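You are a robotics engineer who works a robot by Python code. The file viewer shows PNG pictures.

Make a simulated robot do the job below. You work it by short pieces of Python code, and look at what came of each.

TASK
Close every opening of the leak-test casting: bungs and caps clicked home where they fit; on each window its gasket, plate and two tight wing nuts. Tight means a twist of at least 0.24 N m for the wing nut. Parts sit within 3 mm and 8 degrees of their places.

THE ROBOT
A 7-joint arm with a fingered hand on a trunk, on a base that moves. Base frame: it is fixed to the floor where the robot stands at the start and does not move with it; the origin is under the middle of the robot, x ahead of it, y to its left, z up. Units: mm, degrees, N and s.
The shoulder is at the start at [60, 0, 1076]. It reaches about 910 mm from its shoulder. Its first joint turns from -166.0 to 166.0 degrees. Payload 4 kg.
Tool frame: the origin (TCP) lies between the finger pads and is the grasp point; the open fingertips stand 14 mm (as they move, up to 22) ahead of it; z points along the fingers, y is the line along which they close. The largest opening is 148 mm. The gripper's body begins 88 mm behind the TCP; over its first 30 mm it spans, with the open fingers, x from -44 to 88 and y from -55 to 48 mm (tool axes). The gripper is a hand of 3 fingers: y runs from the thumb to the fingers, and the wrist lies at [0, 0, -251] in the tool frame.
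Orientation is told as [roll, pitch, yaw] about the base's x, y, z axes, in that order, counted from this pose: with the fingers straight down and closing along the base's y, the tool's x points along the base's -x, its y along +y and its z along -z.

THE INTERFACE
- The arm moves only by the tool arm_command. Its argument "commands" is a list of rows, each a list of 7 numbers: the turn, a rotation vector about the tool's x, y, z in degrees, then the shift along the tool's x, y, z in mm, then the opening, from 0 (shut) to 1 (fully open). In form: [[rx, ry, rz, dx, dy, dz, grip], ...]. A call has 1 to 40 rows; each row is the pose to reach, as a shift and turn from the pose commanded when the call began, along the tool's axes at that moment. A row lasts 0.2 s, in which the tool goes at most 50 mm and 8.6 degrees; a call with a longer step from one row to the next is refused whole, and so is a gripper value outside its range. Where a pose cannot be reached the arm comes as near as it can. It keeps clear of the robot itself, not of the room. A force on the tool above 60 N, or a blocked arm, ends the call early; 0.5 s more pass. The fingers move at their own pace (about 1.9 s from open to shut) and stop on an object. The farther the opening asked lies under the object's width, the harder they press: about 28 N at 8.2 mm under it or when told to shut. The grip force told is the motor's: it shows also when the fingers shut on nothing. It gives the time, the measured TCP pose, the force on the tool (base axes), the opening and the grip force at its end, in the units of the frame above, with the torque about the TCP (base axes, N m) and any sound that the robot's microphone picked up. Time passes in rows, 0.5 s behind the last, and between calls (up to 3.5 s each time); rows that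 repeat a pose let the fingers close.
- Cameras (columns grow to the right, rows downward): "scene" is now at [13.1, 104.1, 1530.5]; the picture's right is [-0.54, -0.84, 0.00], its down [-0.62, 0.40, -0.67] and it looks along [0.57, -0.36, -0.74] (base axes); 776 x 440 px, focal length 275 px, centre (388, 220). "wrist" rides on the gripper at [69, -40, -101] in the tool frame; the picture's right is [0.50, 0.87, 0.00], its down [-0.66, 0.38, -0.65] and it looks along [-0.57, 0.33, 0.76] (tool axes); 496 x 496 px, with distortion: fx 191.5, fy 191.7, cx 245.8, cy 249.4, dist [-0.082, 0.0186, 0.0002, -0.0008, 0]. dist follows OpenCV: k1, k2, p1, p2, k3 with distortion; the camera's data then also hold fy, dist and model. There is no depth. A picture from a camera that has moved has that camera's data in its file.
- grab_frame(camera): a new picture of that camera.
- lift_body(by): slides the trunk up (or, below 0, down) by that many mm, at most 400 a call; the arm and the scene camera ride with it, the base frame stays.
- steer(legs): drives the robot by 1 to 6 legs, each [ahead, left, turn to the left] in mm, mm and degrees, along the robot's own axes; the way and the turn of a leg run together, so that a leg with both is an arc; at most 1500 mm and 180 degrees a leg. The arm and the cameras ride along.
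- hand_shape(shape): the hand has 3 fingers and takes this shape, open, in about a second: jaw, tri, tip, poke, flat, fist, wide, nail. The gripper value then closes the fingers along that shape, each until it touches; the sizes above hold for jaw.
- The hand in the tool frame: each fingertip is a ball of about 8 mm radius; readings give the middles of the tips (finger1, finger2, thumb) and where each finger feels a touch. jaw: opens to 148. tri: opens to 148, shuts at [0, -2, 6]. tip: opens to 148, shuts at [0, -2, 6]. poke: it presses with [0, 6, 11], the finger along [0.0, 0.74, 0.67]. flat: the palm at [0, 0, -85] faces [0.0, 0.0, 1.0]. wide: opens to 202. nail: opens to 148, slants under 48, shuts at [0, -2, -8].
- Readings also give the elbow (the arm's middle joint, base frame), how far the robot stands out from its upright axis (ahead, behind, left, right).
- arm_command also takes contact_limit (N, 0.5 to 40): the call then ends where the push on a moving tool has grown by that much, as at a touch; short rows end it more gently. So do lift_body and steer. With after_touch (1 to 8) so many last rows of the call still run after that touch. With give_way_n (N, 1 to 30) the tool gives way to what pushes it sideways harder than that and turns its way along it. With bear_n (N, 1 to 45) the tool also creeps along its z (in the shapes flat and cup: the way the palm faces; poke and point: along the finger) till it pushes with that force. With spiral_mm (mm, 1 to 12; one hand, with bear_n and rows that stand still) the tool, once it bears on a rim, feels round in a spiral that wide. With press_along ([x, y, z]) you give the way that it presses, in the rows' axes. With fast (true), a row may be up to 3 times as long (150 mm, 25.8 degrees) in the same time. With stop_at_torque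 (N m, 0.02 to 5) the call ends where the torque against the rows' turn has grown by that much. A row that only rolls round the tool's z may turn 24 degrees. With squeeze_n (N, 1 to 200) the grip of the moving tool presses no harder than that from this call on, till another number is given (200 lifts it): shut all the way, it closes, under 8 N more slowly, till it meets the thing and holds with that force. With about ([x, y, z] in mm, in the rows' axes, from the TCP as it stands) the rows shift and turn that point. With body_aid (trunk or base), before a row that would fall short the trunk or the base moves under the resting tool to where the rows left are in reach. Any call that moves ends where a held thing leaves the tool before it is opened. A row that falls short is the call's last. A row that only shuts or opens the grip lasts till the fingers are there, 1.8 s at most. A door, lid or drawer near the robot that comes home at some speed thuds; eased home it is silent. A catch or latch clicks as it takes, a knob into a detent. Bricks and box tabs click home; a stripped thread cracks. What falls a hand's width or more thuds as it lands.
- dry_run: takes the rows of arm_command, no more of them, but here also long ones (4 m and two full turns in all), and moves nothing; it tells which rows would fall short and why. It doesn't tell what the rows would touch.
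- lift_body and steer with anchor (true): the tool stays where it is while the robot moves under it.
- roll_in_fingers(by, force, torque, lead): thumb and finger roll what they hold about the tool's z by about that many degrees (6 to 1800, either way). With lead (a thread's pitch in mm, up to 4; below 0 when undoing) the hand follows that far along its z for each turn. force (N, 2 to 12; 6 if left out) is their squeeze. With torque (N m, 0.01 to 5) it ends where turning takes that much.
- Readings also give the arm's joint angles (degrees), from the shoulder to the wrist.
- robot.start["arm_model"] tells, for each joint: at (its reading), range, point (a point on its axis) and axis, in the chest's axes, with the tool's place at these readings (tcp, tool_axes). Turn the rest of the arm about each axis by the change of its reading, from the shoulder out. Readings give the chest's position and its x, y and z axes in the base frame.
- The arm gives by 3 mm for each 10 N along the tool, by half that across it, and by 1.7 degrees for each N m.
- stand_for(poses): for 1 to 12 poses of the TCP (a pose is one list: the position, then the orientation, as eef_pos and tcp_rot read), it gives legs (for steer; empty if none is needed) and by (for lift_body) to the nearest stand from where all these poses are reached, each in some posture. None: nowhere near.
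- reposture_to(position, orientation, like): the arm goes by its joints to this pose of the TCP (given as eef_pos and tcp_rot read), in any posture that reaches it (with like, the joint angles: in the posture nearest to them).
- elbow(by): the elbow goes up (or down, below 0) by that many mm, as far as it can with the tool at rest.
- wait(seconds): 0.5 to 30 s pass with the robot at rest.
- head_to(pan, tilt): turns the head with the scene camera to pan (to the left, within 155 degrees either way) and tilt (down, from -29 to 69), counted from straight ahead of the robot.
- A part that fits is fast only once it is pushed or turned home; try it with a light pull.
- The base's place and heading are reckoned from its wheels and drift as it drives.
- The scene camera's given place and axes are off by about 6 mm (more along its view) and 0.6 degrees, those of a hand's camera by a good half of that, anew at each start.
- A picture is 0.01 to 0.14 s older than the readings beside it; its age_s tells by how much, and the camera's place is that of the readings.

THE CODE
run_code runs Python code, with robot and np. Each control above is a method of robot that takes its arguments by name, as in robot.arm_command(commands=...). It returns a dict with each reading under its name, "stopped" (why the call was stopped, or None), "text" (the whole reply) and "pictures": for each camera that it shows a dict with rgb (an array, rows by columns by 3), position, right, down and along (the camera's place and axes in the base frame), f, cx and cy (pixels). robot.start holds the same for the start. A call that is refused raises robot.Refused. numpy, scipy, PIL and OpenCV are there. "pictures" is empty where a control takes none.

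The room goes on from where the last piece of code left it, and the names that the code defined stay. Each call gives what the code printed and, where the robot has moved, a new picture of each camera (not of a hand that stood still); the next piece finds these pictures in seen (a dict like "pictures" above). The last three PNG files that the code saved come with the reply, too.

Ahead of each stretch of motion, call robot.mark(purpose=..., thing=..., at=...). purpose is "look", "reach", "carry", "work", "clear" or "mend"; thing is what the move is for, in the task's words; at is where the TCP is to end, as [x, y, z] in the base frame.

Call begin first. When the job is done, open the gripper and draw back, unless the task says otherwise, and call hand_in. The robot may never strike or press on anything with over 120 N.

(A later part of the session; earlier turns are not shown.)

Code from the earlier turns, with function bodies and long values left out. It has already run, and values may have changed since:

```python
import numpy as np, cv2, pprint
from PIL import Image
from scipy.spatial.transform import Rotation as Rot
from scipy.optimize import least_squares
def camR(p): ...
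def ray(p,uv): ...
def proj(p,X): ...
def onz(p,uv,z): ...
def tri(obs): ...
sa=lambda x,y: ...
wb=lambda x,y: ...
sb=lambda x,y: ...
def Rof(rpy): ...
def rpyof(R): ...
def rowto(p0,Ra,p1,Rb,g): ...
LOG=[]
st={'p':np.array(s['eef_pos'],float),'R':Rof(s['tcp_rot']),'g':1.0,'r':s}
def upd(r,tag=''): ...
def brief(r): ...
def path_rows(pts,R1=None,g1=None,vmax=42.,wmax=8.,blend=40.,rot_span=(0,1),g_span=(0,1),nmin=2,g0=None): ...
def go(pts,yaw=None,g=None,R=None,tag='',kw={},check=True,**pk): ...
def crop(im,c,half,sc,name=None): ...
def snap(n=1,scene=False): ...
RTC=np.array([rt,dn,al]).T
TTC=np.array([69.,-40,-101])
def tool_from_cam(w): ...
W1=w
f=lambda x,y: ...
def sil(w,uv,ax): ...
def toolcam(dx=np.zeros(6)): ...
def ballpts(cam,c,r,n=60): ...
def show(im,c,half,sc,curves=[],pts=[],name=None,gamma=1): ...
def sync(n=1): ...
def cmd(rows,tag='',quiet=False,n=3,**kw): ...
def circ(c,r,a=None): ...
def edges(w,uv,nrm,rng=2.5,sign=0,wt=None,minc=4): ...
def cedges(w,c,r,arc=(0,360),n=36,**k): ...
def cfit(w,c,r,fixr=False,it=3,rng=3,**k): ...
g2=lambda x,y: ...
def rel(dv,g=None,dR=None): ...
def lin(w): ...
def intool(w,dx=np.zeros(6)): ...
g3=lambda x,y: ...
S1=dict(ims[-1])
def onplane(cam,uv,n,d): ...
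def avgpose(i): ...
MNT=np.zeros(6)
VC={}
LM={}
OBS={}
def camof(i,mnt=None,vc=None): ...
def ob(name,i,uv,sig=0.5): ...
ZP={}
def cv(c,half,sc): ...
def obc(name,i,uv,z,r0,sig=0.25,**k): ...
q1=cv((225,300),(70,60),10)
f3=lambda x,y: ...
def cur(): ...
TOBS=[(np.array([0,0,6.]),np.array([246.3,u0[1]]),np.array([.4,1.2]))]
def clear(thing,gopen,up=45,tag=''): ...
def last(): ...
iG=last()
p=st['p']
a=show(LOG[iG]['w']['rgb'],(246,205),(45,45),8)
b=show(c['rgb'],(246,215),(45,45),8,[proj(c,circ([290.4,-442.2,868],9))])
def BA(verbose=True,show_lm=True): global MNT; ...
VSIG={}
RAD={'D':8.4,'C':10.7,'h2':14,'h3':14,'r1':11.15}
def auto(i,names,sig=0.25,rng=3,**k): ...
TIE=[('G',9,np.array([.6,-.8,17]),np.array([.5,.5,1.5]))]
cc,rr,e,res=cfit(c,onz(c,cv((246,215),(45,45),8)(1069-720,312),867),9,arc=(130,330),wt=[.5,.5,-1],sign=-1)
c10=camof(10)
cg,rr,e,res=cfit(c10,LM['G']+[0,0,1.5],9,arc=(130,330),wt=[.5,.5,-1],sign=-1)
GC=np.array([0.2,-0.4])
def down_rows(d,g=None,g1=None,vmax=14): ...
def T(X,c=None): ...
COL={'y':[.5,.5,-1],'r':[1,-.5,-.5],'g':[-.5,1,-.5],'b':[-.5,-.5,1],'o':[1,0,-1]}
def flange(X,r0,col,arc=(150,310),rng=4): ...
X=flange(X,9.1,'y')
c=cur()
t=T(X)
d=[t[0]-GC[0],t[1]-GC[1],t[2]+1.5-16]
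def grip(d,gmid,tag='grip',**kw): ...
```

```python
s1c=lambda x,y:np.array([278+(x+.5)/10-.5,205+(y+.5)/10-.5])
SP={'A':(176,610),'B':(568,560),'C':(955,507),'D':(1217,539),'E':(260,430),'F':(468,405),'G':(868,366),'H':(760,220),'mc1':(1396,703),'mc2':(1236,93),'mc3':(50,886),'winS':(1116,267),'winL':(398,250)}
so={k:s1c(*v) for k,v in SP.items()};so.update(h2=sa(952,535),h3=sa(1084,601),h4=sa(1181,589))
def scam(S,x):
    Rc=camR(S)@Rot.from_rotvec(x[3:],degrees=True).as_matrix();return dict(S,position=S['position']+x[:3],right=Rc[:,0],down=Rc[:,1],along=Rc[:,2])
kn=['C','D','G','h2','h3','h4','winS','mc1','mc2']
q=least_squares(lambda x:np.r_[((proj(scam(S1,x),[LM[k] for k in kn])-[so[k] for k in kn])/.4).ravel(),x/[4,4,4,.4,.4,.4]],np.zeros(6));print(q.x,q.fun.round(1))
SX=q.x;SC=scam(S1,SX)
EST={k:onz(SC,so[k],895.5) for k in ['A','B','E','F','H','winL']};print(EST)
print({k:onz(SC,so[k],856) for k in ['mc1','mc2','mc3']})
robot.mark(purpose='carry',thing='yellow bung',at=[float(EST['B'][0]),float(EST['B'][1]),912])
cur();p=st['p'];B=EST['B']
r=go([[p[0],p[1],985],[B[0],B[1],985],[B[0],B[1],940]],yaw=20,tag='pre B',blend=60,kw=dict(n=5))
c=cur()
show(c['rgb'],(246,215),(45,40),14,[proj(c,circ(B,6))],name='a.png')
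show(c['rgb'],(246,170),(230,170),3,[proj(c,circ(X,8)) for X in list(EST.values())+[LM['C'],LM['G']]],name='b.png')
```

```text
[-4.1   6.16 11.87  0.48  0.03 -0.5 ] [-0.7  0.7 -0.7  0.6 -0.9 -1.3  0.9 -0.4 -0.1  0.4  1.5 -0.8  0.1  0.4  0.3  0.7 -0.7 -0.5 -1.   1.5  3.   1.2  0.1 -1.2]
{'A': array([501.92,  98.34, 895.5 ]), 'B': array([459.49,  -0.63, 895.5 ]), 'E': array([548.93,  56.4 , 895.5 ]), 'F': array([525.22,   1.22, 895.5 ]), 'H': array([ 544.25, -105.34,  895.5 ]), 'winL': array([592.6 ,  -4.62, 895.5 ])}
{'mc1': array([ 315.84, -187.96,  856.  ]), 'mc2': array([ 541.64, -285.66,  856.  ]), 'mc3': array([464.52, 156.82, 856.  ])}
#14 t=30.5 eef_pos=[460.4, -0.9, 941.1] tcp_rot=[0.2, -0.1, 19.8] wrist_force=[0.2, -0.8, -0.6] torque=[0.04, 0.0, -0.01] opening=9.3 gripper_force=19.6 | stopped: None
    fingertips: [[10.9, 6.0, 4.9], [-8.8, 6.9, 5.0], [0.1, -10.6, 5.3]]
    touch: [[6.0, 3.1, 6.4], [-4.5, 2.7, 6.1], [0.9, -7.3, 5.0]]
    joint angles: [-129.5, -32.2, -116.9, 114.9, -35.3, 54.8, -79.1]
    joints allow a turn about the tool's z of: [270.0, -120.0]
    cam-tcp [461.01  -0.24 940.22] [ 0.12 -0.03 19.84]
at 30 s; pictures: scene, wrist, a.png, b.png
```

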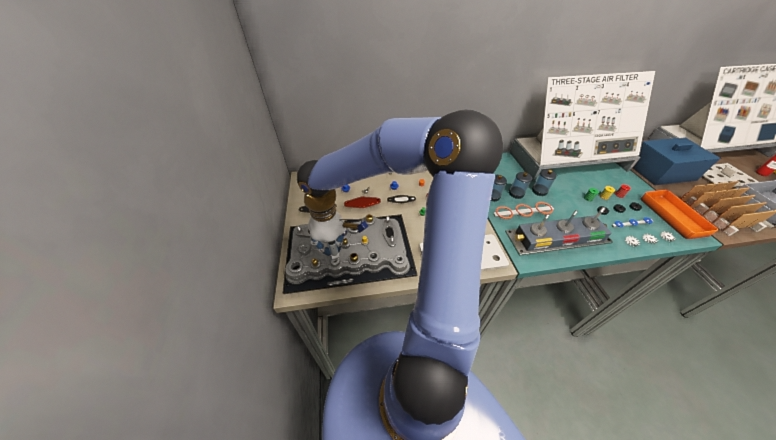

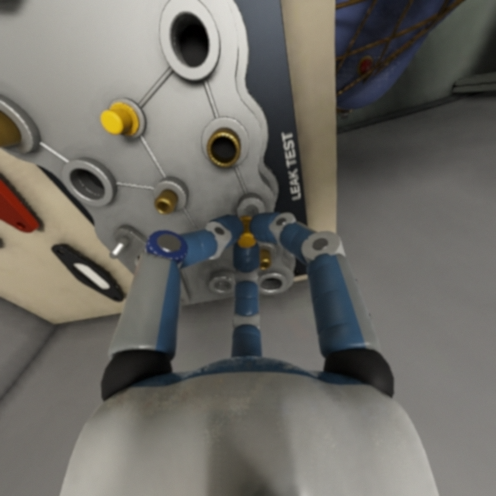

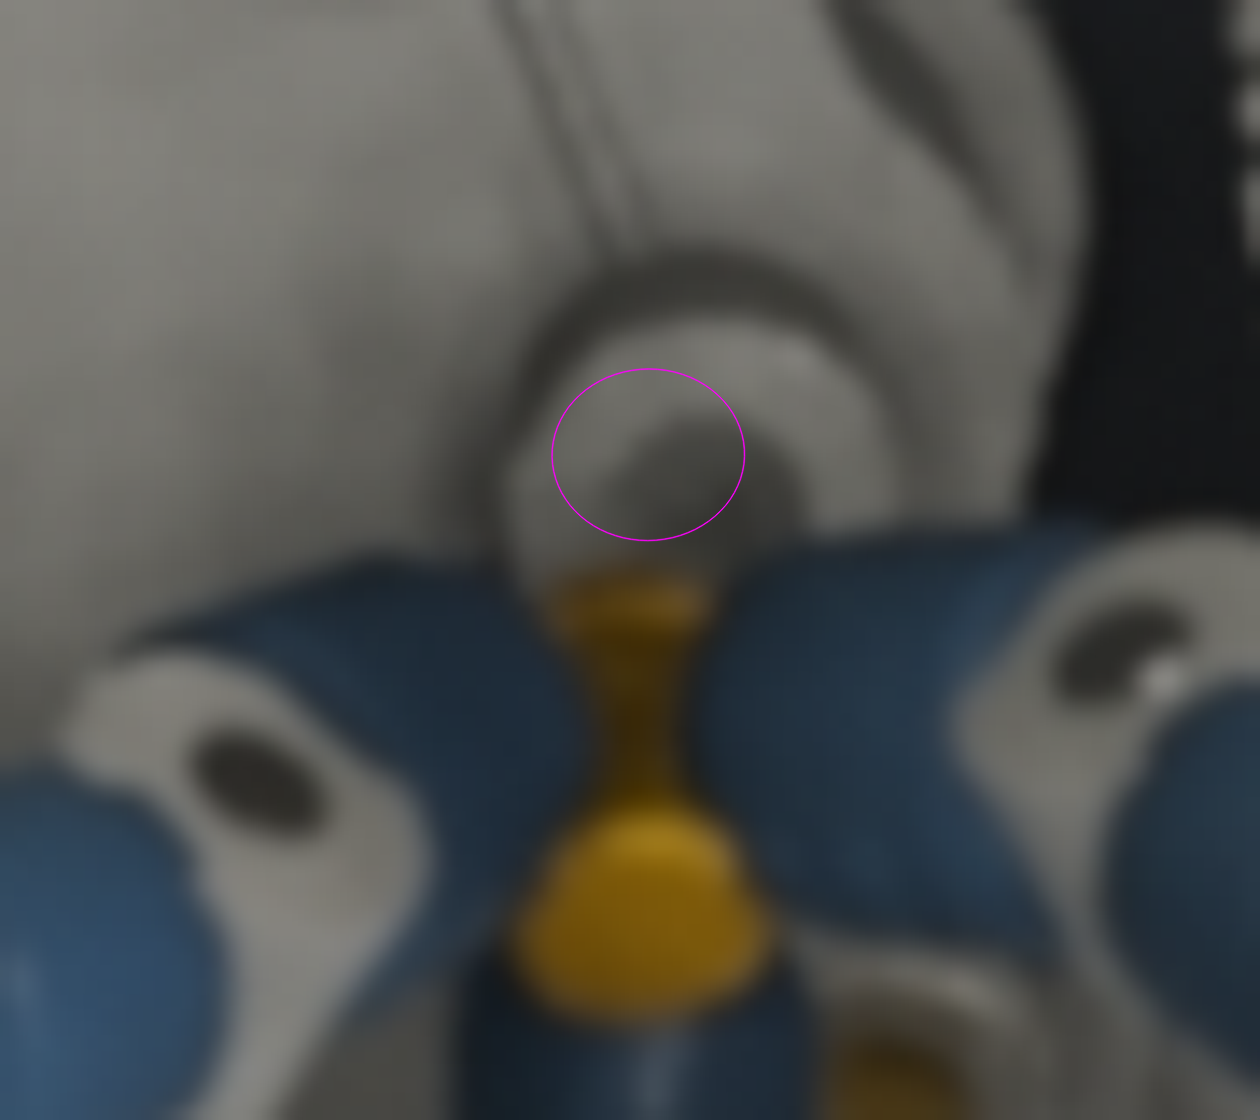

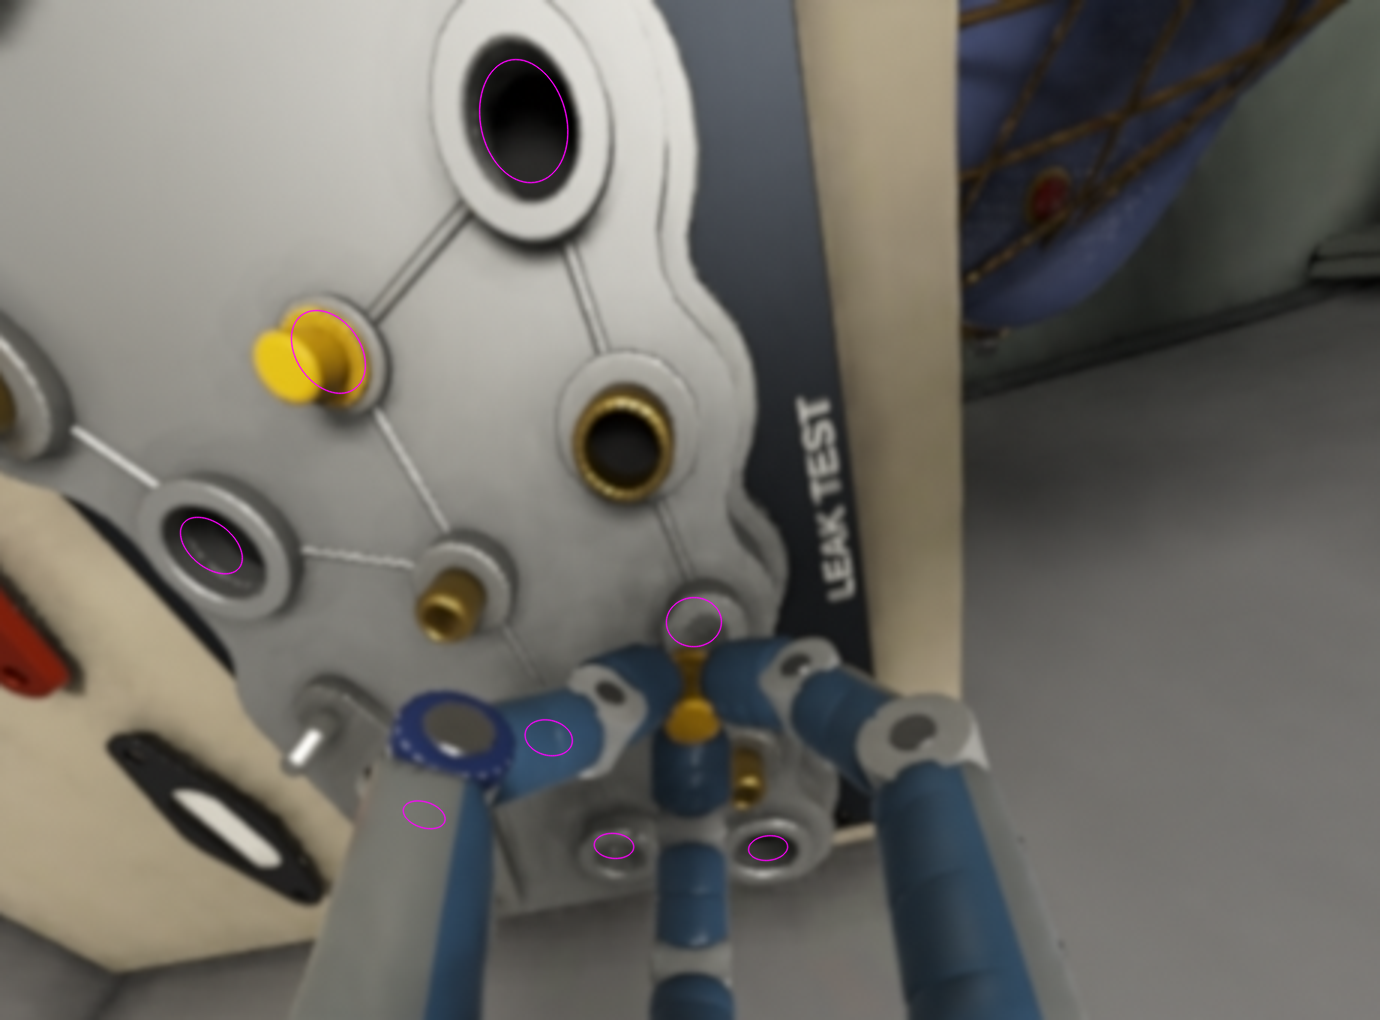

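```python
i=last();q14=cv((246,170),(230,170),3);qb=cv((246,215),(45,40),14)
ZP['C']=(895.5,4);ZP['D']=(895.5,4);ZP['G']=(895.5,.8)
auto(i,['C'],rng=4)
c=cur();cg,rr,e,res=cfit(c,LM['G']+[0,0,1.5],9.2,arc=(120,260),wt=COL['y'],sign=-1,fixr=True);print(cg);ob('G',i,proj(c,cg-[0,0,1.5])[0],.5)
cH,rr=obc('H',i,q14(213,547),897,13);RAD['H']=rr
ob('B',i,qb(706,497),.4);ob('E',i,q14(620,852),.6);ob('A',i,q14(768,850),.6)
ob('b',i,q14(622,447),.3);ob('c',i,q14(441,617),.4)
ob('s2',i,q14(294,765),.6);ob('s2',1,q1(523,1105),1)
show(LOG[9]['w']['rgb'],(246,285),(75,60),9,name='a.png',gamma=.7)
show(LOG[10]['w']['rgb'],(246,240),(115,90),6,name='b.png',gamma=.7)
BA(show_lm=['G','C','D','B','H','E','A','F','s2'])
c=cur()
for k,uv in {'B':qb(706,497),'H':OBS[('H',i)][0],'C':OBS[('C',i)][0],'G':OBS[('G',i)][0]}.items(): print(k,tri([(c,uv),(SC,so[k])]))
# boss circles
for z in (897,900,903):
    ct,rt_,e,res=cfit(lin(c),onz(c,qb(703,497),z),12,arc=(150,310),sign=-1,rng=2);print('top',z,ct,rt_)
cb,rb,e,res=cfit(lin(c),onz(c,qb(695,420),892),12,arc=(185,275),sign=1,rng=2,fixr=True);print('base',cb,rb)
c6=camof(6)
ct,rt_,e,res=cfit(lin(c6),LM['G'],12,arc=(150,310),sign=-1,rng=2);print('G top',ct,rt_)
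cb,rb,e,res=cfit(lin(c6),LM['G']-[0,0,3.5],12,arc=(185,275),sign=1,rng=2,fixr=True);print('G base',cb,rb)
```

```text
C 14 [ 0.42 -0.17  0.  ] r 11.01 36 0.07 ok
[ 478.55 -105.72  896.87]
H 14 [ 544.38 -103.33  897.  ] r 13.66 36 0.16
mount [ 1.99 -2.92 -3.62 -0.29  0.55  0.03] +- [0.61 0.51 0.8  0.14 0.15 0.17] cost 20.1 n 93
big residuals {}
last views {10: [-0.51, -0.25, 0.35, -0.0, 0.01, 0.02], 11: [0.28, 0.74, 0.43, 0.01, 0.0, -0.02], 14: [-0.19, -0.27, -0.06, 0.01, -0.0, -0.05]}
G [ 477.94 -106.04  895.52] [0.5  0.52 0.61]
C [ 416.8  -101.23  896.58] [0.56 0.54 0.79]
D [ 368.18 -158.48  896.63] [0.78 0.64 1.5 ]
B [456.57   1.22 900.78] [0.97 1.22 2.  ]
H [ 542.93 -103.48  898.25] [1.32 0.69 1.44]
E [546.02  57.23 899.96] [2.98 3.19 3.27]
A [505.89 105.14 890.31] [2.49 4.56 3.89]
F [522.37   5.8  900.16] [3.39 4.76 4.98]
s2 [568.47 -54.33 924.43] [3.23 0.88 2.45]
B (array([455.81,   0.58, 901.56]), [0.6, 0.18])
H (array([ 532.28, -100.5 ,  909.92]), [0.07, 0.03])
C (array([ 416.76, -101.52,  896.45]), [0.65, 0.1])
G (array([ 482.94, -109.09,  885.18]), [0.36, 0.08])
top 897 [457.08   2.57 897.  ] 11.139244653371112
top 900 [456.09   1.19 900.  ] 10.913476710352372
top 903 [455.1   -0.19 903.  ] 10.687702420243037
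base [456.42   0.6  892.  ] 12
G top [ 476.83 -107.05  895.52] 10.619357994642789
G base [ 477.31 -106.58  892.02] 12
at 30 s; pictures: a.png, b.png
```

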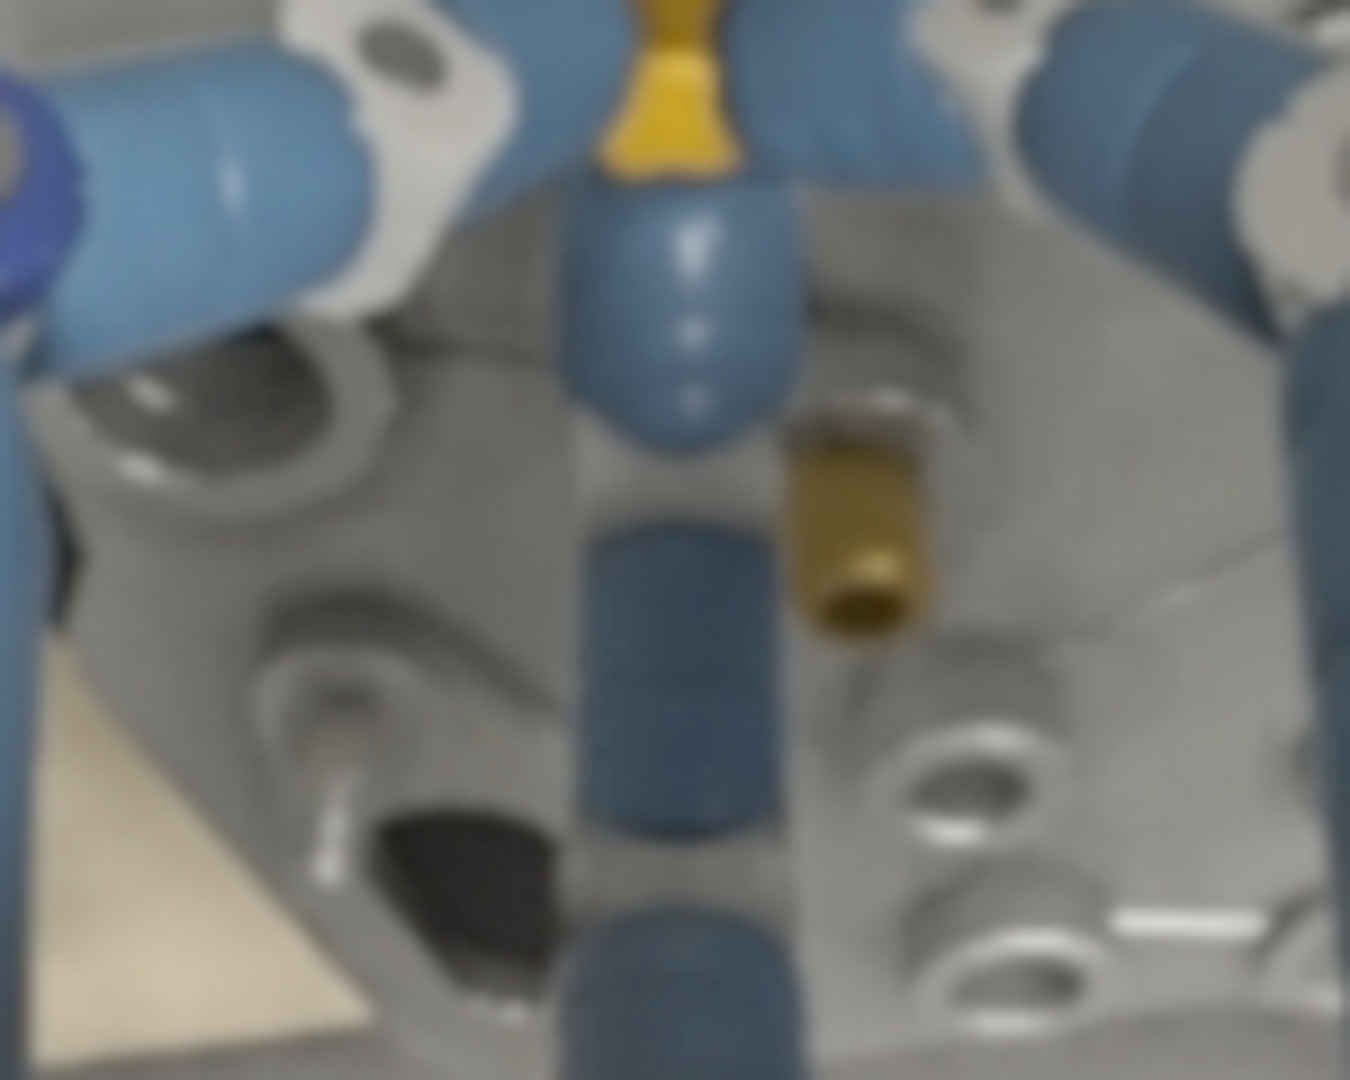

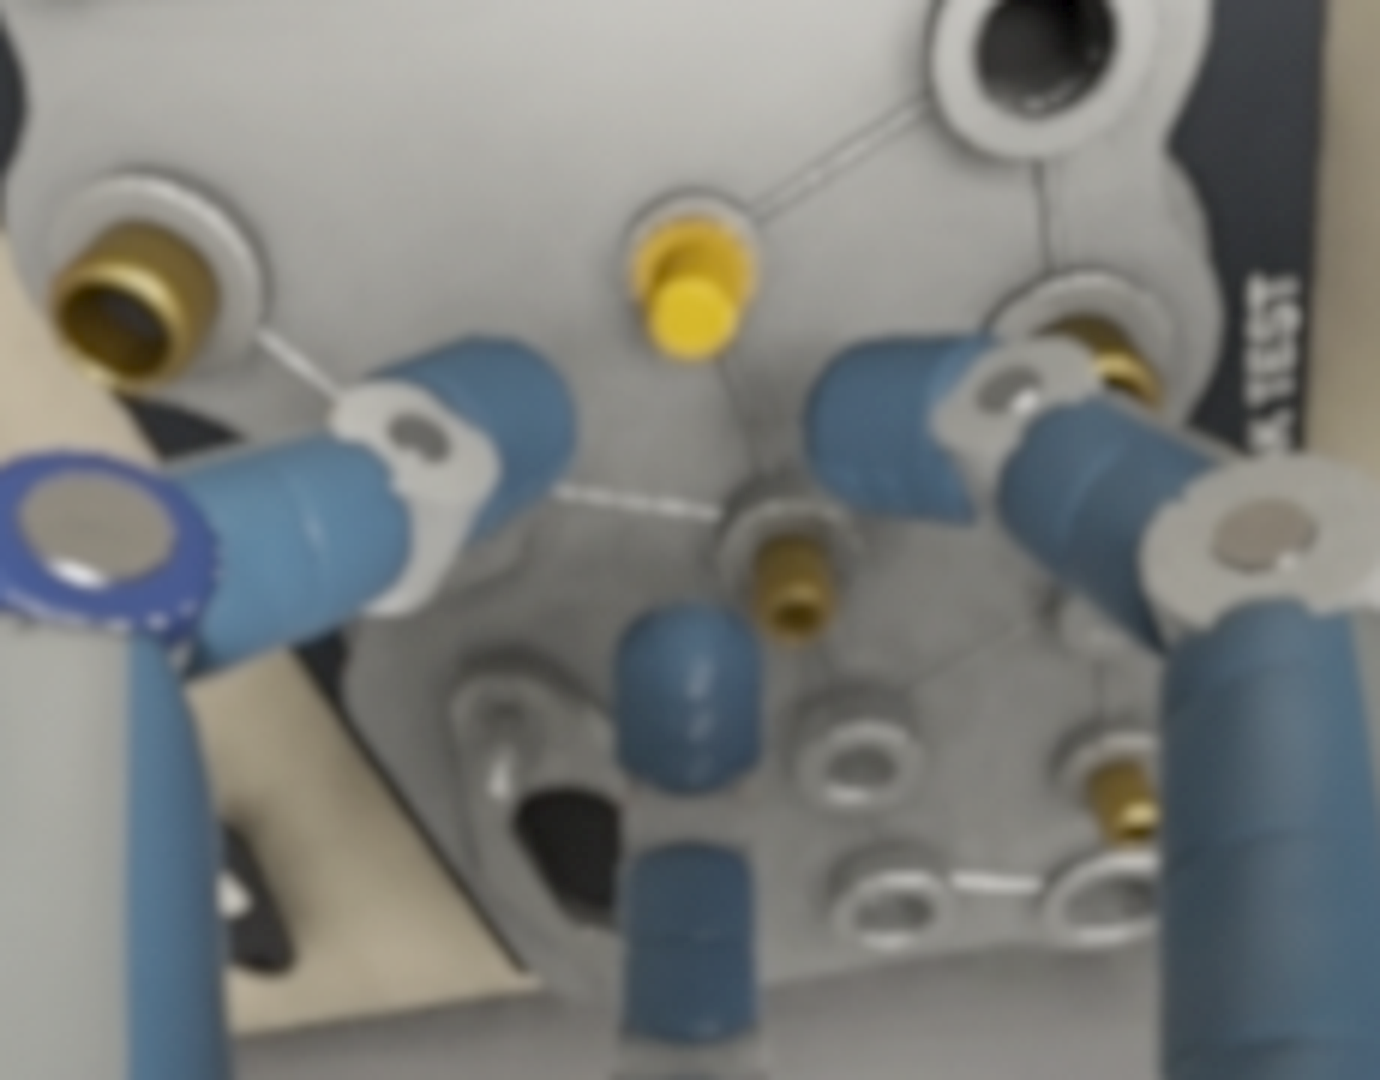

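```python
q9=cv((246,285),(75,60),9);q10=cv((246,240),(115,90),6)
ob('F',9,q9(968,790),.5);ob('E',9,q9(1018,984),.5);ob('c',9,q9(864,607),.4);ob('s2',9,q9(327,890),.7)
ob('F',10,q10(860,764),.5);ob('E',10,q10(892,911),.5);ob('c',10,q10(795,617),.5);ob('d',10,q10(115,325),.4);ob('a',10,q10(1135,826),.8);ob('a',14,q14(748,795),.7)
HC=np.array([0.6,-0.6])
def mouth(X,above=29.5,hc=None,tag='mouth'):
    hc=HC if hc is None else hc
    t=T(X);d=[t[0]-hc[0],t[1]-hc[1],t[2]-above];print('shift',np.round(d,2))
    return cmd(down_rows(d,vmax=9),tag)
def press(thing,X,n=20,sp=4,h=16,tag='press'):
    robot.mark(purpose='work',thing=thing,at=[float(X[0]),float(X[1]),float(X[2]+h)])
    return cmd([[0,0,0,0,0,0,st['g']]]*10,tag,bear_n=n,spiral_mm=sp)
def pull(extra=1.6):
    fz=st['r'].get('mean force',st['r']['wrist_force'])[2];d=max(fz,0)*0.33+extra;g=st['g']
    return cmd([[0,0,0,0,0,-d/2,g],[0,0,0,0,0,-d,g],[0,0,0,0,0,-d,g],[0,0,0,0,0,-d,g]],'pull')
def strip(ids,name='a.png',c=(246,222),half=(35,40),sc=7,gamma=.75):
    Image.fromarray(np.hstack([show(LOG[i]['w']['rgb'],c,half,sc,gamma=gamma) for i in ids])).save(name)
r=mouth(LM['B']);r=press('yellow bung',LM['B'])
if 'snap' in r['text']: r=pull()
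strip(range(last()-2,last()+1))
```

```text
shift [ 2.47  3.75 10.33]
#15 t=31.5 eef_pos=[457.7, 2.4, 931.2] tcp_rot=[0.1, -0.1, 19.9] wrist_force=[-0.6, -0.5, -1.0] torque=[-0.01, 0.02, 0.02] opening=9.4 gripper_force=19.5 | stopped: None
    fingertips: [[9.3, 6.2, 5.6], [-8.8, 6.9, 5.0], [0.1, -10.6, 5.3]]
    touch: [[6.4, 2.6, 6.2], [-5.1, 2.8, 4.9], [1.4, -7.2, 5.0]]
    joint angles: [-130.0, -32.5, -117.4, 116.4, -36.3, 53.2, -77.8]
    joints allow a turn about the tool's z of: [260.0, -120.0]
    cam-tcp [456.23   2.8  929.9 ] [ 0.08  0.05 19.9 ]
#16 t=36.8 eef_pos=[456.6, 0.6, 917.6] tcp_rot=[1.1, 0.0, 19.8] wrist_force=[-1.1, 0.5, 2.0] torque=[0.02, 0.07, 0.01] opening=10.1 gripper_force=28.2 | stopped: stopped in row 10: it sank and bears again, or is held from two sides; the commanded pose is now the measured one
    mean force: [-0.97, 0.87, 6.18]
    fingertips: [[10.2, 5.9, 4.7], [-9.3, 5.3, 4.9], [0.1, -10.6, 5.3]]
    touch: [[7.3, 3.3, 8.0], [-5.2, 3.4, 6.6], [0.6, -7.6, 5.5]]
    joint angles: [-130.5, -34.7, -118.3, 116.6, -38.0, 52.2, -76.9]
    joints allow a turn about the tool's z of: [260.0, -120.0]
    the tool went since the first touch: [0.4, -0.5, -5.7]
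    heard: snap
    stopped in row 10: it sank and bears again, or is held from two sides; the commanded pose is now the measured one
    cam-tcp [456.07   2.95 918.65] [ 0.92 -0.   19.94]
#17 t=37.6 eef_pos=[456.6, 0.8, 917.9] tcp_rot=[1.0, 0.1, 19.8] wrist_force=[-1.1, -2.0, -4.6] torque=[-0.02, 0.01, -0.02] opening=10.0 gripper_force=27.6 | stopped: None
    mean force: [-2.15, -1.76, -4.61]
    fingertips: [[10.2, 5.9, 4.7], [-9.3, 5.3, 4.9], [0.1, -10.6, 5.3]]
    touch: [[6.7, 3.0, 7.1], [-4.8, 3.7, 5.4], [0.8, -7.1, 4.8]]
    joint angles: [-130.6, -34.7, -118.2, 116.6, -38.1, 52.3, -76.7]
    joints allow a turn about the tool's z of: [260.0, -120.0]
    cam-tcp [456.04   3.07 918.87] [ 0.86  0.12 19.91]
at 38 s; pictures: scene, wrist, a.png
```

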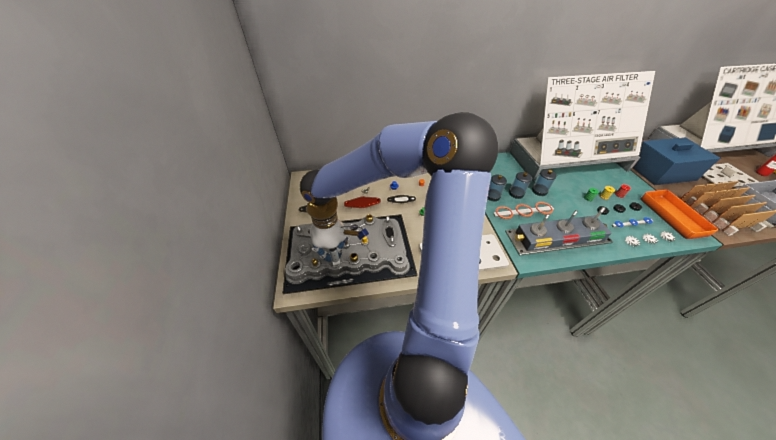

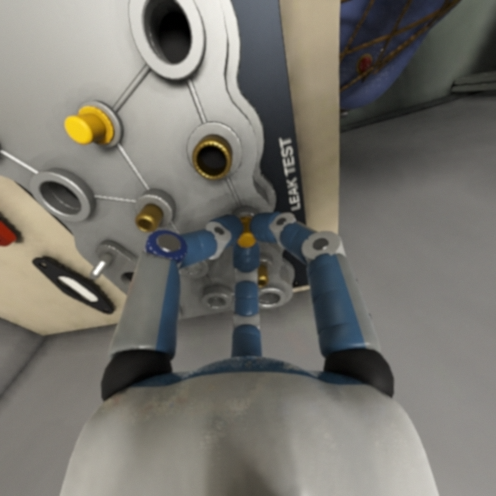

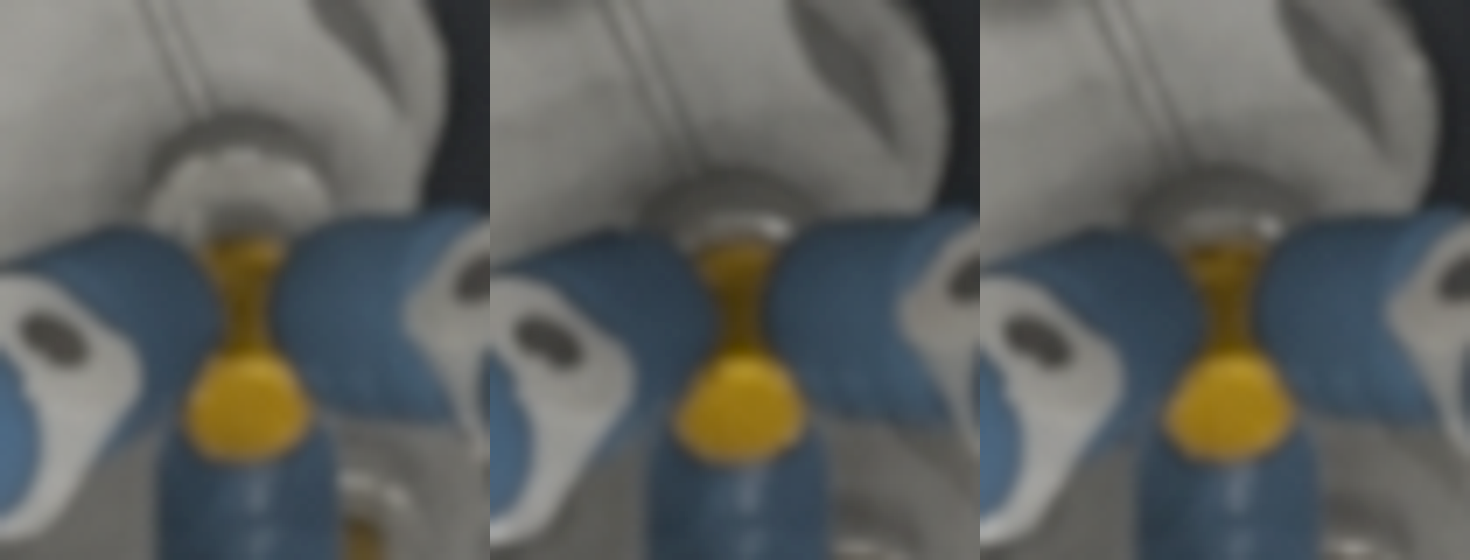

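```python
i17=last();auto(i17,['C','H'])
TIE.append(('B',i17,np.array([.8,-.5,16]),np.array([.5,.5,1.])))
r=clear('yellow bung',0.24,45,'B');iB=last()
X=LM['r1'].copy()
robot.mark(purpose='reach',thing='red bung',at=[float(X[0]),float(X[1]),881])
r=go([[X[0]+25,X[1]+45,968],[X[0],X[1],907]],yaw=20,g=0.26,tag='pre r1',blend=70)
X=flange(X,11.2,'r');c=cur()
a=show(LOG[iB]['w']['rgb'],(246,205),(45,45),8);b=show(c['rgb'],(246,215),(45,45),8,[proj(c,circ(X,11.2))])
Image.fromarray(np.hstack([a,b])).save('a.png')
```

```text
C 17 [-0.25  0.1   0.  ] r 10.94 28 0.08 ok
H 17 [-0.2   0.08  0.  ] r 13.49 36 0.14 ok
#18 t=40.1 eef_pos=[459.7, 2.1, 965.2] tcp_rot=[1.0, -0.1, 19.8] wrist_force=[-0.1, 0.0, 1.1] torque=[-0.01, 0.02, -0.03] opening=35.1 gripper_force=0.0 | stopped: None
    fingertips: [[23.3, 13.5, 5.8], [-22.1, 13.0, 6.0], [-0.2, -24.8, 5.6]]
    joint angles: [-125.8, -31.1, -111.8, 113.5, -33.1, 58.6, -80.4]
    joints allow a turn about the tool's z of: [270.0, -120.0]
    cam-tcp [459.     2.73 966.19] [ 0.86 -0.07 19.86]
#19 t=42.9 eef_pos=[285.0, -308.5, 907.6] tcp_rot=[0.3, -0.1, 20.1] wrist_force=[-0.3, 0.3, -0.1] torque=[0.02, -0.03, -0.01] opening=37.8 gripper_force=0.2 | stopped: None
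    fingertips: [[23.3, 13.5, 5.8], [-23.9, 13.6, 5.8], [-0.3, -26.8, 5.8]]
    joint angles: [-73.0, -37.3, -113.8, 120.5, -44.3, 52.2, -125.0]
    joints allow a turn about the tool's z of: [320.0, -60.0]
    cam-tcp [ 285.2  -309.36  905.46] [ 0.3  -0.04 20.03]
flange [ 284.25 -308.35  867.05] 36 0.16 tool [ 0.65  0.63 39.48]
at 43 s; pictures: scene, wrist, a.png
```

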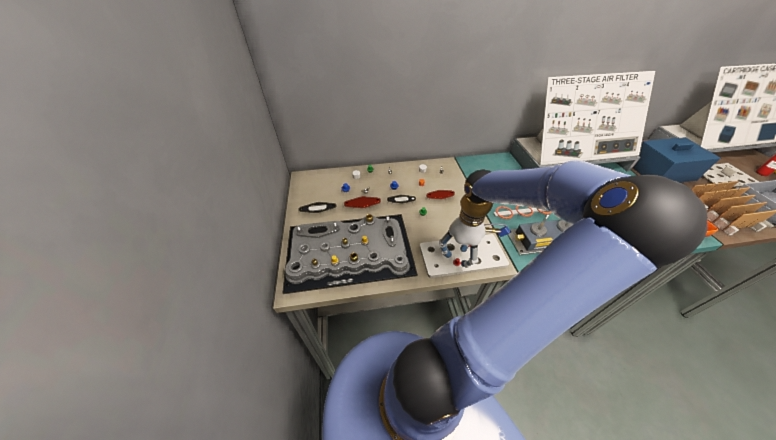

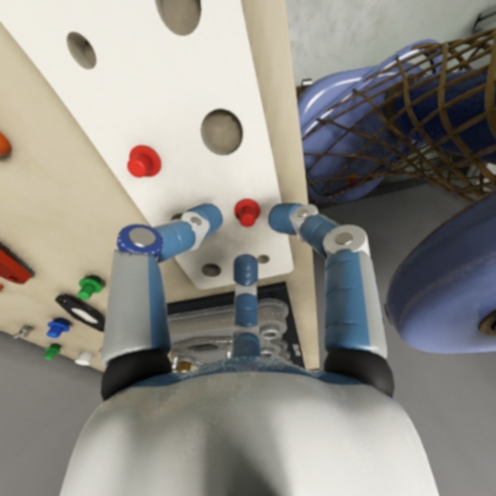

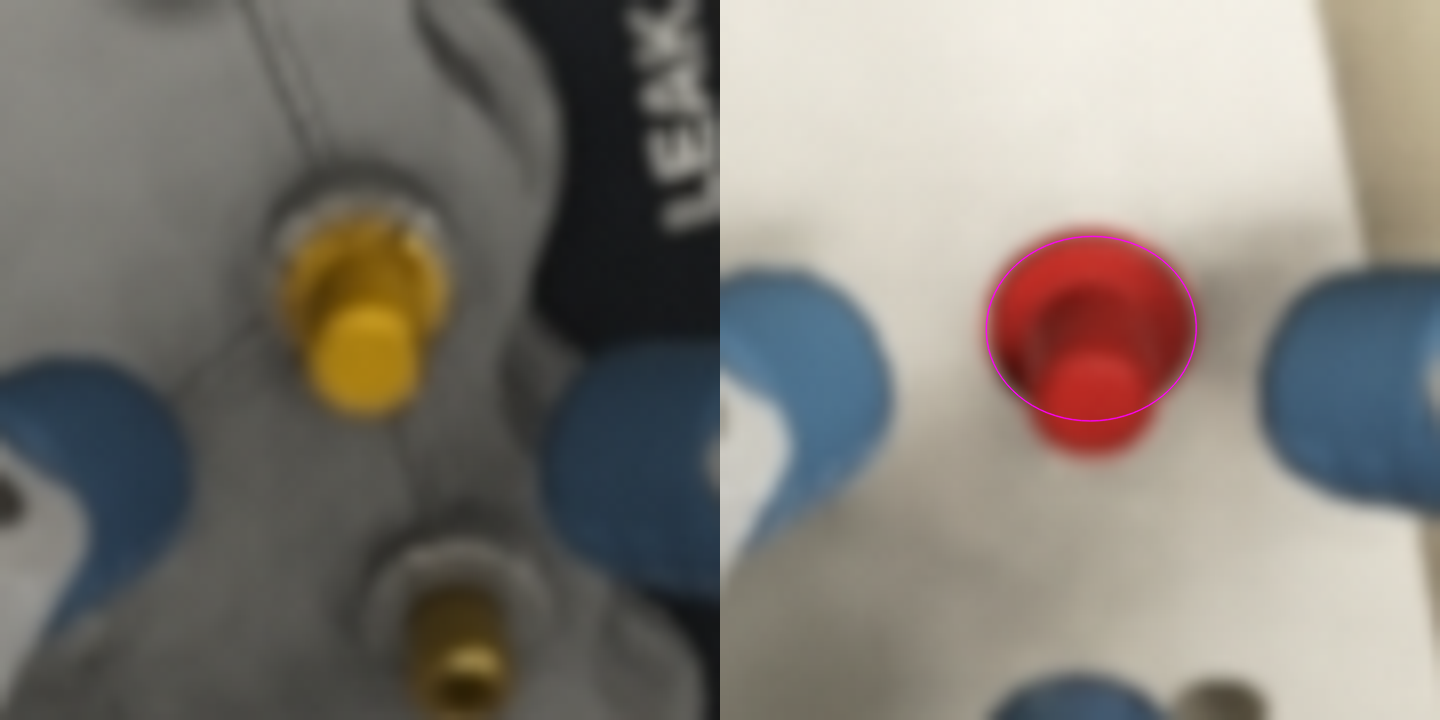

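```python
i19=last();auto(i19,['h3'],rng=4);c=cur();r2p=cfit(c,onz(c,(145,161),867),11.2,fixr=True,arc=(170,330),wt=COL['r'],sign=-1,rng=4)[0];print('r2',r2p)
ob('r1',i19,proj(c,X)[0],.4);obc('h4',i19,(180,8),865,11.2,sig=.5)
def pick_round(X,r0,col,hz,gmid,arc=(150,310)):
    # hz: TCP height above the fitted circle at the grasp
    t=T(X);cmd(down_rows([t[0]-GC[0],t[1]-GC[1],t[2]-hz]),'at part')
    X=flange(X,r0,col,arc=arc);t=T(X);d=[t[0]-GC[0],t[1]-GC[1],np.clip(t[2]-hz,-2,2)];print('correction',np.round(d,2))
    assert np.linalg.norm(d)<6
    return grip(d,gmid)
r=pick_round(X,11.3,'r',14.3,0.19)
ig=last();D=LM['D']
if r['gripper_force']>8 and 'touch' in r:
    robot.mark(purpose='carry',thing='red bung',at=[float(D[0]),float(D[1]),913])
    cur();p=st['p']
    r=go([[p[0],p[1],965],[D[0],D[1],965],[D[0],D[1],944]],yaw=20,tag='pre D',blend=45,kw=dict(n=5))
    c=cur()
    a=show(LOG[ig]['w']['rgb'],(246,215),(45,45),8,gamma=.75);b=show(c['rgb'],(246,215),(45,45),8,[proj(c,circ(D,8.4))],gamma=.75)
    Image.fromarray(np.hstack([a,b])).save('a.png')
```

```text
h3 19 [ 0.22 -0.86  0.  ] r 14.47 36 0.03 ok
r2 [ 314.53 -388.46  867.  ]
h4 19 [ 235.41 -421.36  865.  ] r 11.39 17 0.02
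#20 t=44.0 eef_pos=[282.9, -308.6, 880.8] tcp_rot=[0.2, 0.0, 20.1] wrist_force=[0.1, 0.1, 0.1] torque=[-0.02, -0.01, 0.03] opening=37.8 gripper_force=0.1 | stopped: None
    fingertips: [[23.3, 13.5, 5.8], [-23.9, 13.6, 5.8], [-0.3, -26.8, 5.8]]
    joint angles: [-75.4, -39.6, -117.4, 121.8, -48.4, 49.1, -122.1]
    joints allow a turn about the tool's z of: [310.0, -60.0]
    cam-tcp [ 281.98 -307.58  878.45] [ 0.14  0.04 20.03]
flange [ 283.41 -308.39  867.05] 36 0.2 tool [-0.81 -0.65 12.57]
correction [-1.01 -0.25 -1.73]
#21 t=45.6 eef_pos=[283.7, -308.3, 882.7] tcp_rot=[0.2, 0.0, 20.1] wrist_force=[-0.8, -1.8, 1.1] torque=[-0.03, 0.02, 0.0] opening=8.3 gripper_force=27.9 | stopped: None
    fingertips: [[9.6, 5.3, 4.0], [-11.9, 7.0, 4.7], [-0.3, -10.1, 5.4]]
    touch: [[4.4, 3.1, 7.5], [-9.0, 4.1, 5.5], [-1.2, -5.7, 7.5]]
    joint angles: [-75.2, -39.4, -117.1, 121.8, -48.1, 49.4, -122.2]
    joints allow a turn about the tool's z of: [310.0, -60.0]
    cam-tcp [ 282.27 -307.47  882.1 ] [ 0.15  0.08 20.05]
#22 t=47.9 eef_pos=[368.7, -158.4, 944.2] tcp_rot=[-0.1, 0.1, 20.1] wrist_force=[-0.3, 0.0, -0.3] torque=[0.0, 0.01, 0.01] opening=9.0 gripper_force=19.7 | stopped: None
    fingertips: [[7.6, 4.4, 5.3], [-12.8, 5.7, 5.2], [-0.3, -10.1, 5.4]]
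    touch: [[4.0, 3.5, 5.9], [-9.5, 3.6, 5.9], [-0.8, -5.1, 5.2]]
    joint angles: [-90.3, -27.2, -105.9, 125.8, -34.4, 51.6, -104.5]
    joints allow a turn about the tool's z of: [300.0, -100.0]
    cam-tcp [ 367.71 -156.98  941.75] [-0.12  0.13 19.91]
at 48 s; pictures: scene, wrist, a.png
```

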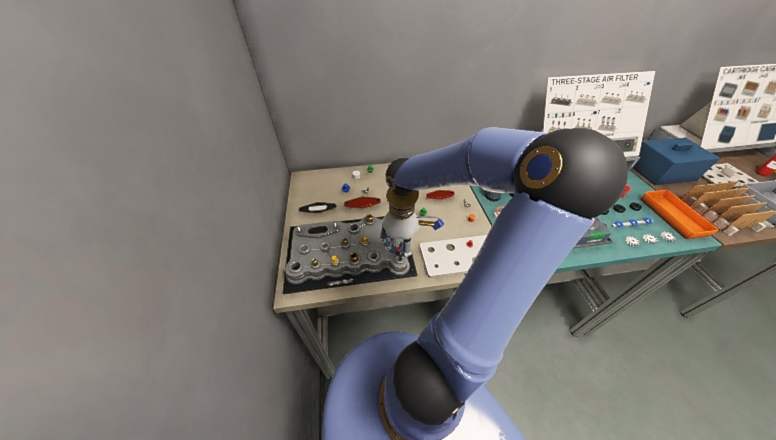

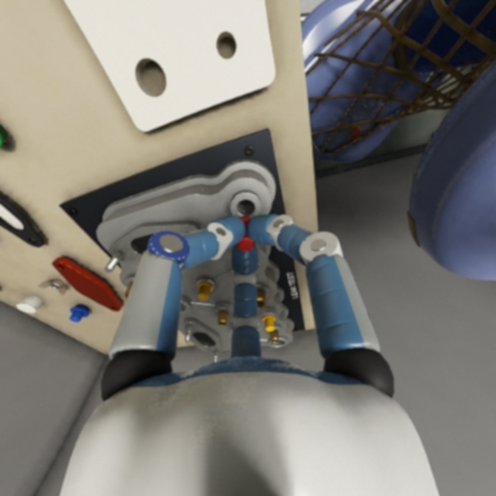

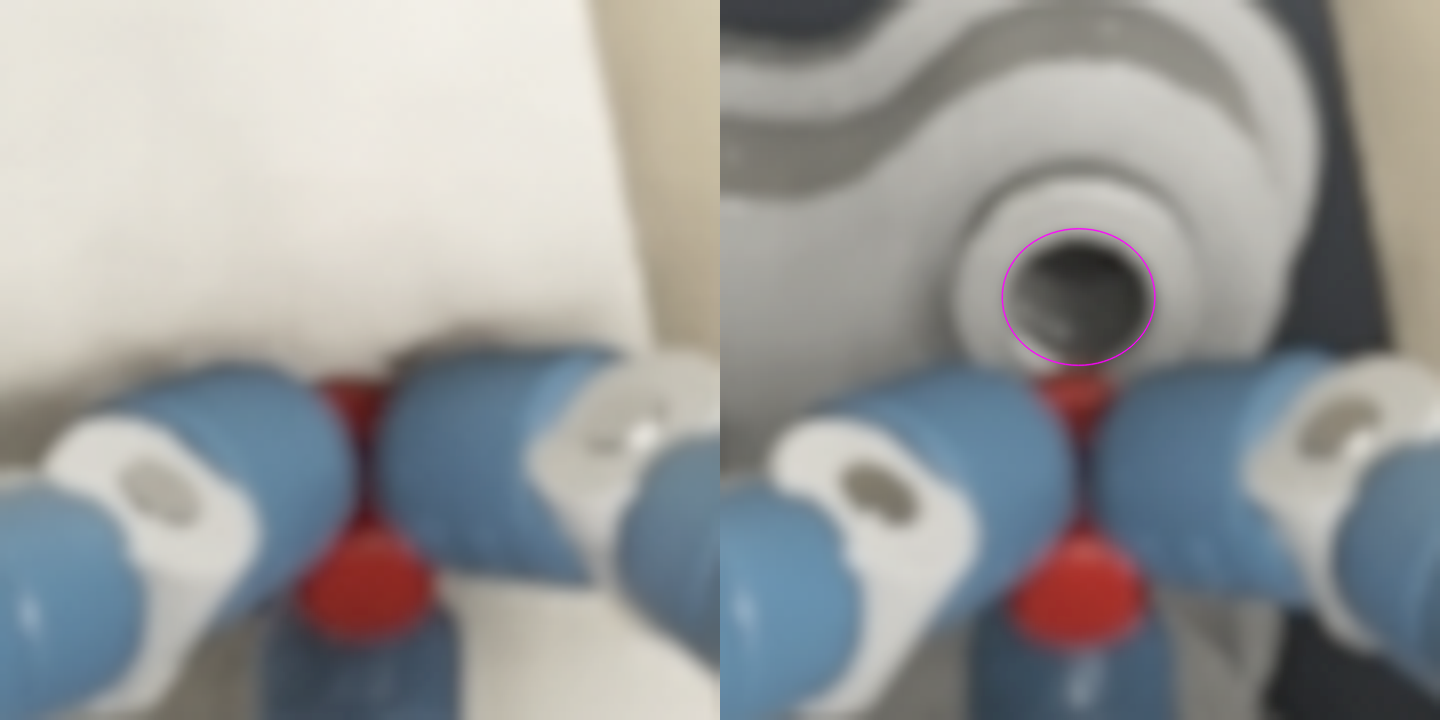

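```python
def touch_centre(r=None):
    t=np.array((r or st['r'])['touch'],float)[:,:2]
    A=2*(t[1:]-t[0]);b=(t[1:]**2).sum(1)-(t[0]**2).sum();c_=np.linalg.solve(A,b);return c_,np.linalg.norm(t[0]-c_)
print(touch_centre())
i=last();auto(i,['D'])
obc('h1',i,(151,77),865,11.2);obc('h1',0,wb(455,534),865,11.2,sig=.4)
c=cur();D=onz(c,OBS[('D',i)][0],896.4);print(D)
r=mouth(D,hc=np.array([-2.8,1.3]));r=press('red bung',D)
if 'snap' in r['text']: r=pull()
strip(range(last()-2,last()+1))
```

```text
(array([-2.76,  1.64]), np.float64(7.016358221401079))
D 22 [-0.09  0.37  0.  ] r 8.2 34 0.14 ok
h1 22 [ 363.63 -273.2   865.  ] r 11.34 36 0.04
h1 0 [ 363.22 -274.63  865.  ] r 10.95 36 0.09
[ 368.16 -158.01  896.4 ]
shift [ 2.85 -1.5  17.08]
#23 t=48.9 eef_pos=[364.4, -160.2, 926.9] tcp_rot=[-0.1, 0.1, 20.1] wrist_force=[0.5, 0.1, 0.8] torque=[-0.02, -0.02, -0.02] opening=9.0 gripper_force=19.6 | stopped: None
    fingertips: [[7.6, 4.4, 5.3], [-11.7, 6.5, 5.3], [-0.3, -10.1, 5.4]]
    touch: [[3.6, 3.5, 6.5], [-9.8, 3.8, 5.5], [-1.6, -4.3, 5.0]]
    joint angles: [-92.4, -27.8, -109.4, 127.3, -36.0, 48.8, -103.7]
    joints allow a turn about the tool's z of: [300.0, -90.0]
    cam-tcp [ 365.19 -159.1   927.49] [-0.13  0.18 20.04]
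#24 t=52.6 eef_pos=[365.1, -160.9, 913.9] tcp_rot=[0.7, -1.0, 19.9] wrist_force=[-1.4, 0.7, 2.4] torque=[0.06, 0.0, 0.01] opening=10.0 gripper_force=28.4 | stopped: stopped in row 10: it sank and bears again, or is held from two sides; the commanded pose is now the measured one
    mean force: [-0.17, -0.69, 7.66]
    fingertips: [[8.4, 3.7, 3.9], [-11.7, 6.5, 5.3], [-0.2, -9.3, 5.4]]
    touch: [[3.6, 2.7, 5.5], [-8.7, 4.2, 6.4], [-0.6, -5.2, 4.5]]
    joint angles: [-93.1, -30.0, -110.9, 127.6, -37.9, 47.3, -102.9]
    joints allow a turn about the tool's z of: [300.0, -90.0]
    the tool went since the first touch: [0.0, -1.2, -7.7]
    heard: snap
    stopped in row 10: it sank and bears again, or is held from two sides; the commanded pose is now the measured one
    cam-tcp [ 365.41 -160.73  914.04] [ 0.7  -0.69 19.79]
#25 t=53.5 eef_pos=[365.9, -160.7, 915.7] tcp_rot=[0.6, -0.7, 19.8] wrist_force=[0.0, -0.8, -9.0] torque=[-0.03, 0.02, 0.01] opening=9.8 gripper_force=28.7 | stopped: None
    mean force: [-0.8, 0.05, -9.09]
    fingertips: [[8.4, 3.7, 3.9], [-11.7, 6.5, 5.3], [-0.2, -9.3, 5.4]]
    touch: [[2.8, 2.6, 3.9], [-9.1, 4.3, 4.9], [-1.8, -5.3, 5.1]]
    joint angles: [-92.7, -29.8, -110.5, 127.7, -37.6, 47.5, -103.0]
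    joints allow a turn about the tool's z of: [300.0, -90.0]
    cam-tcp [ 365.04 -161.26  917.32] [ 0.62 -0.56 19.88]
at 54 s; pictures: scene, wrist, a.png
```

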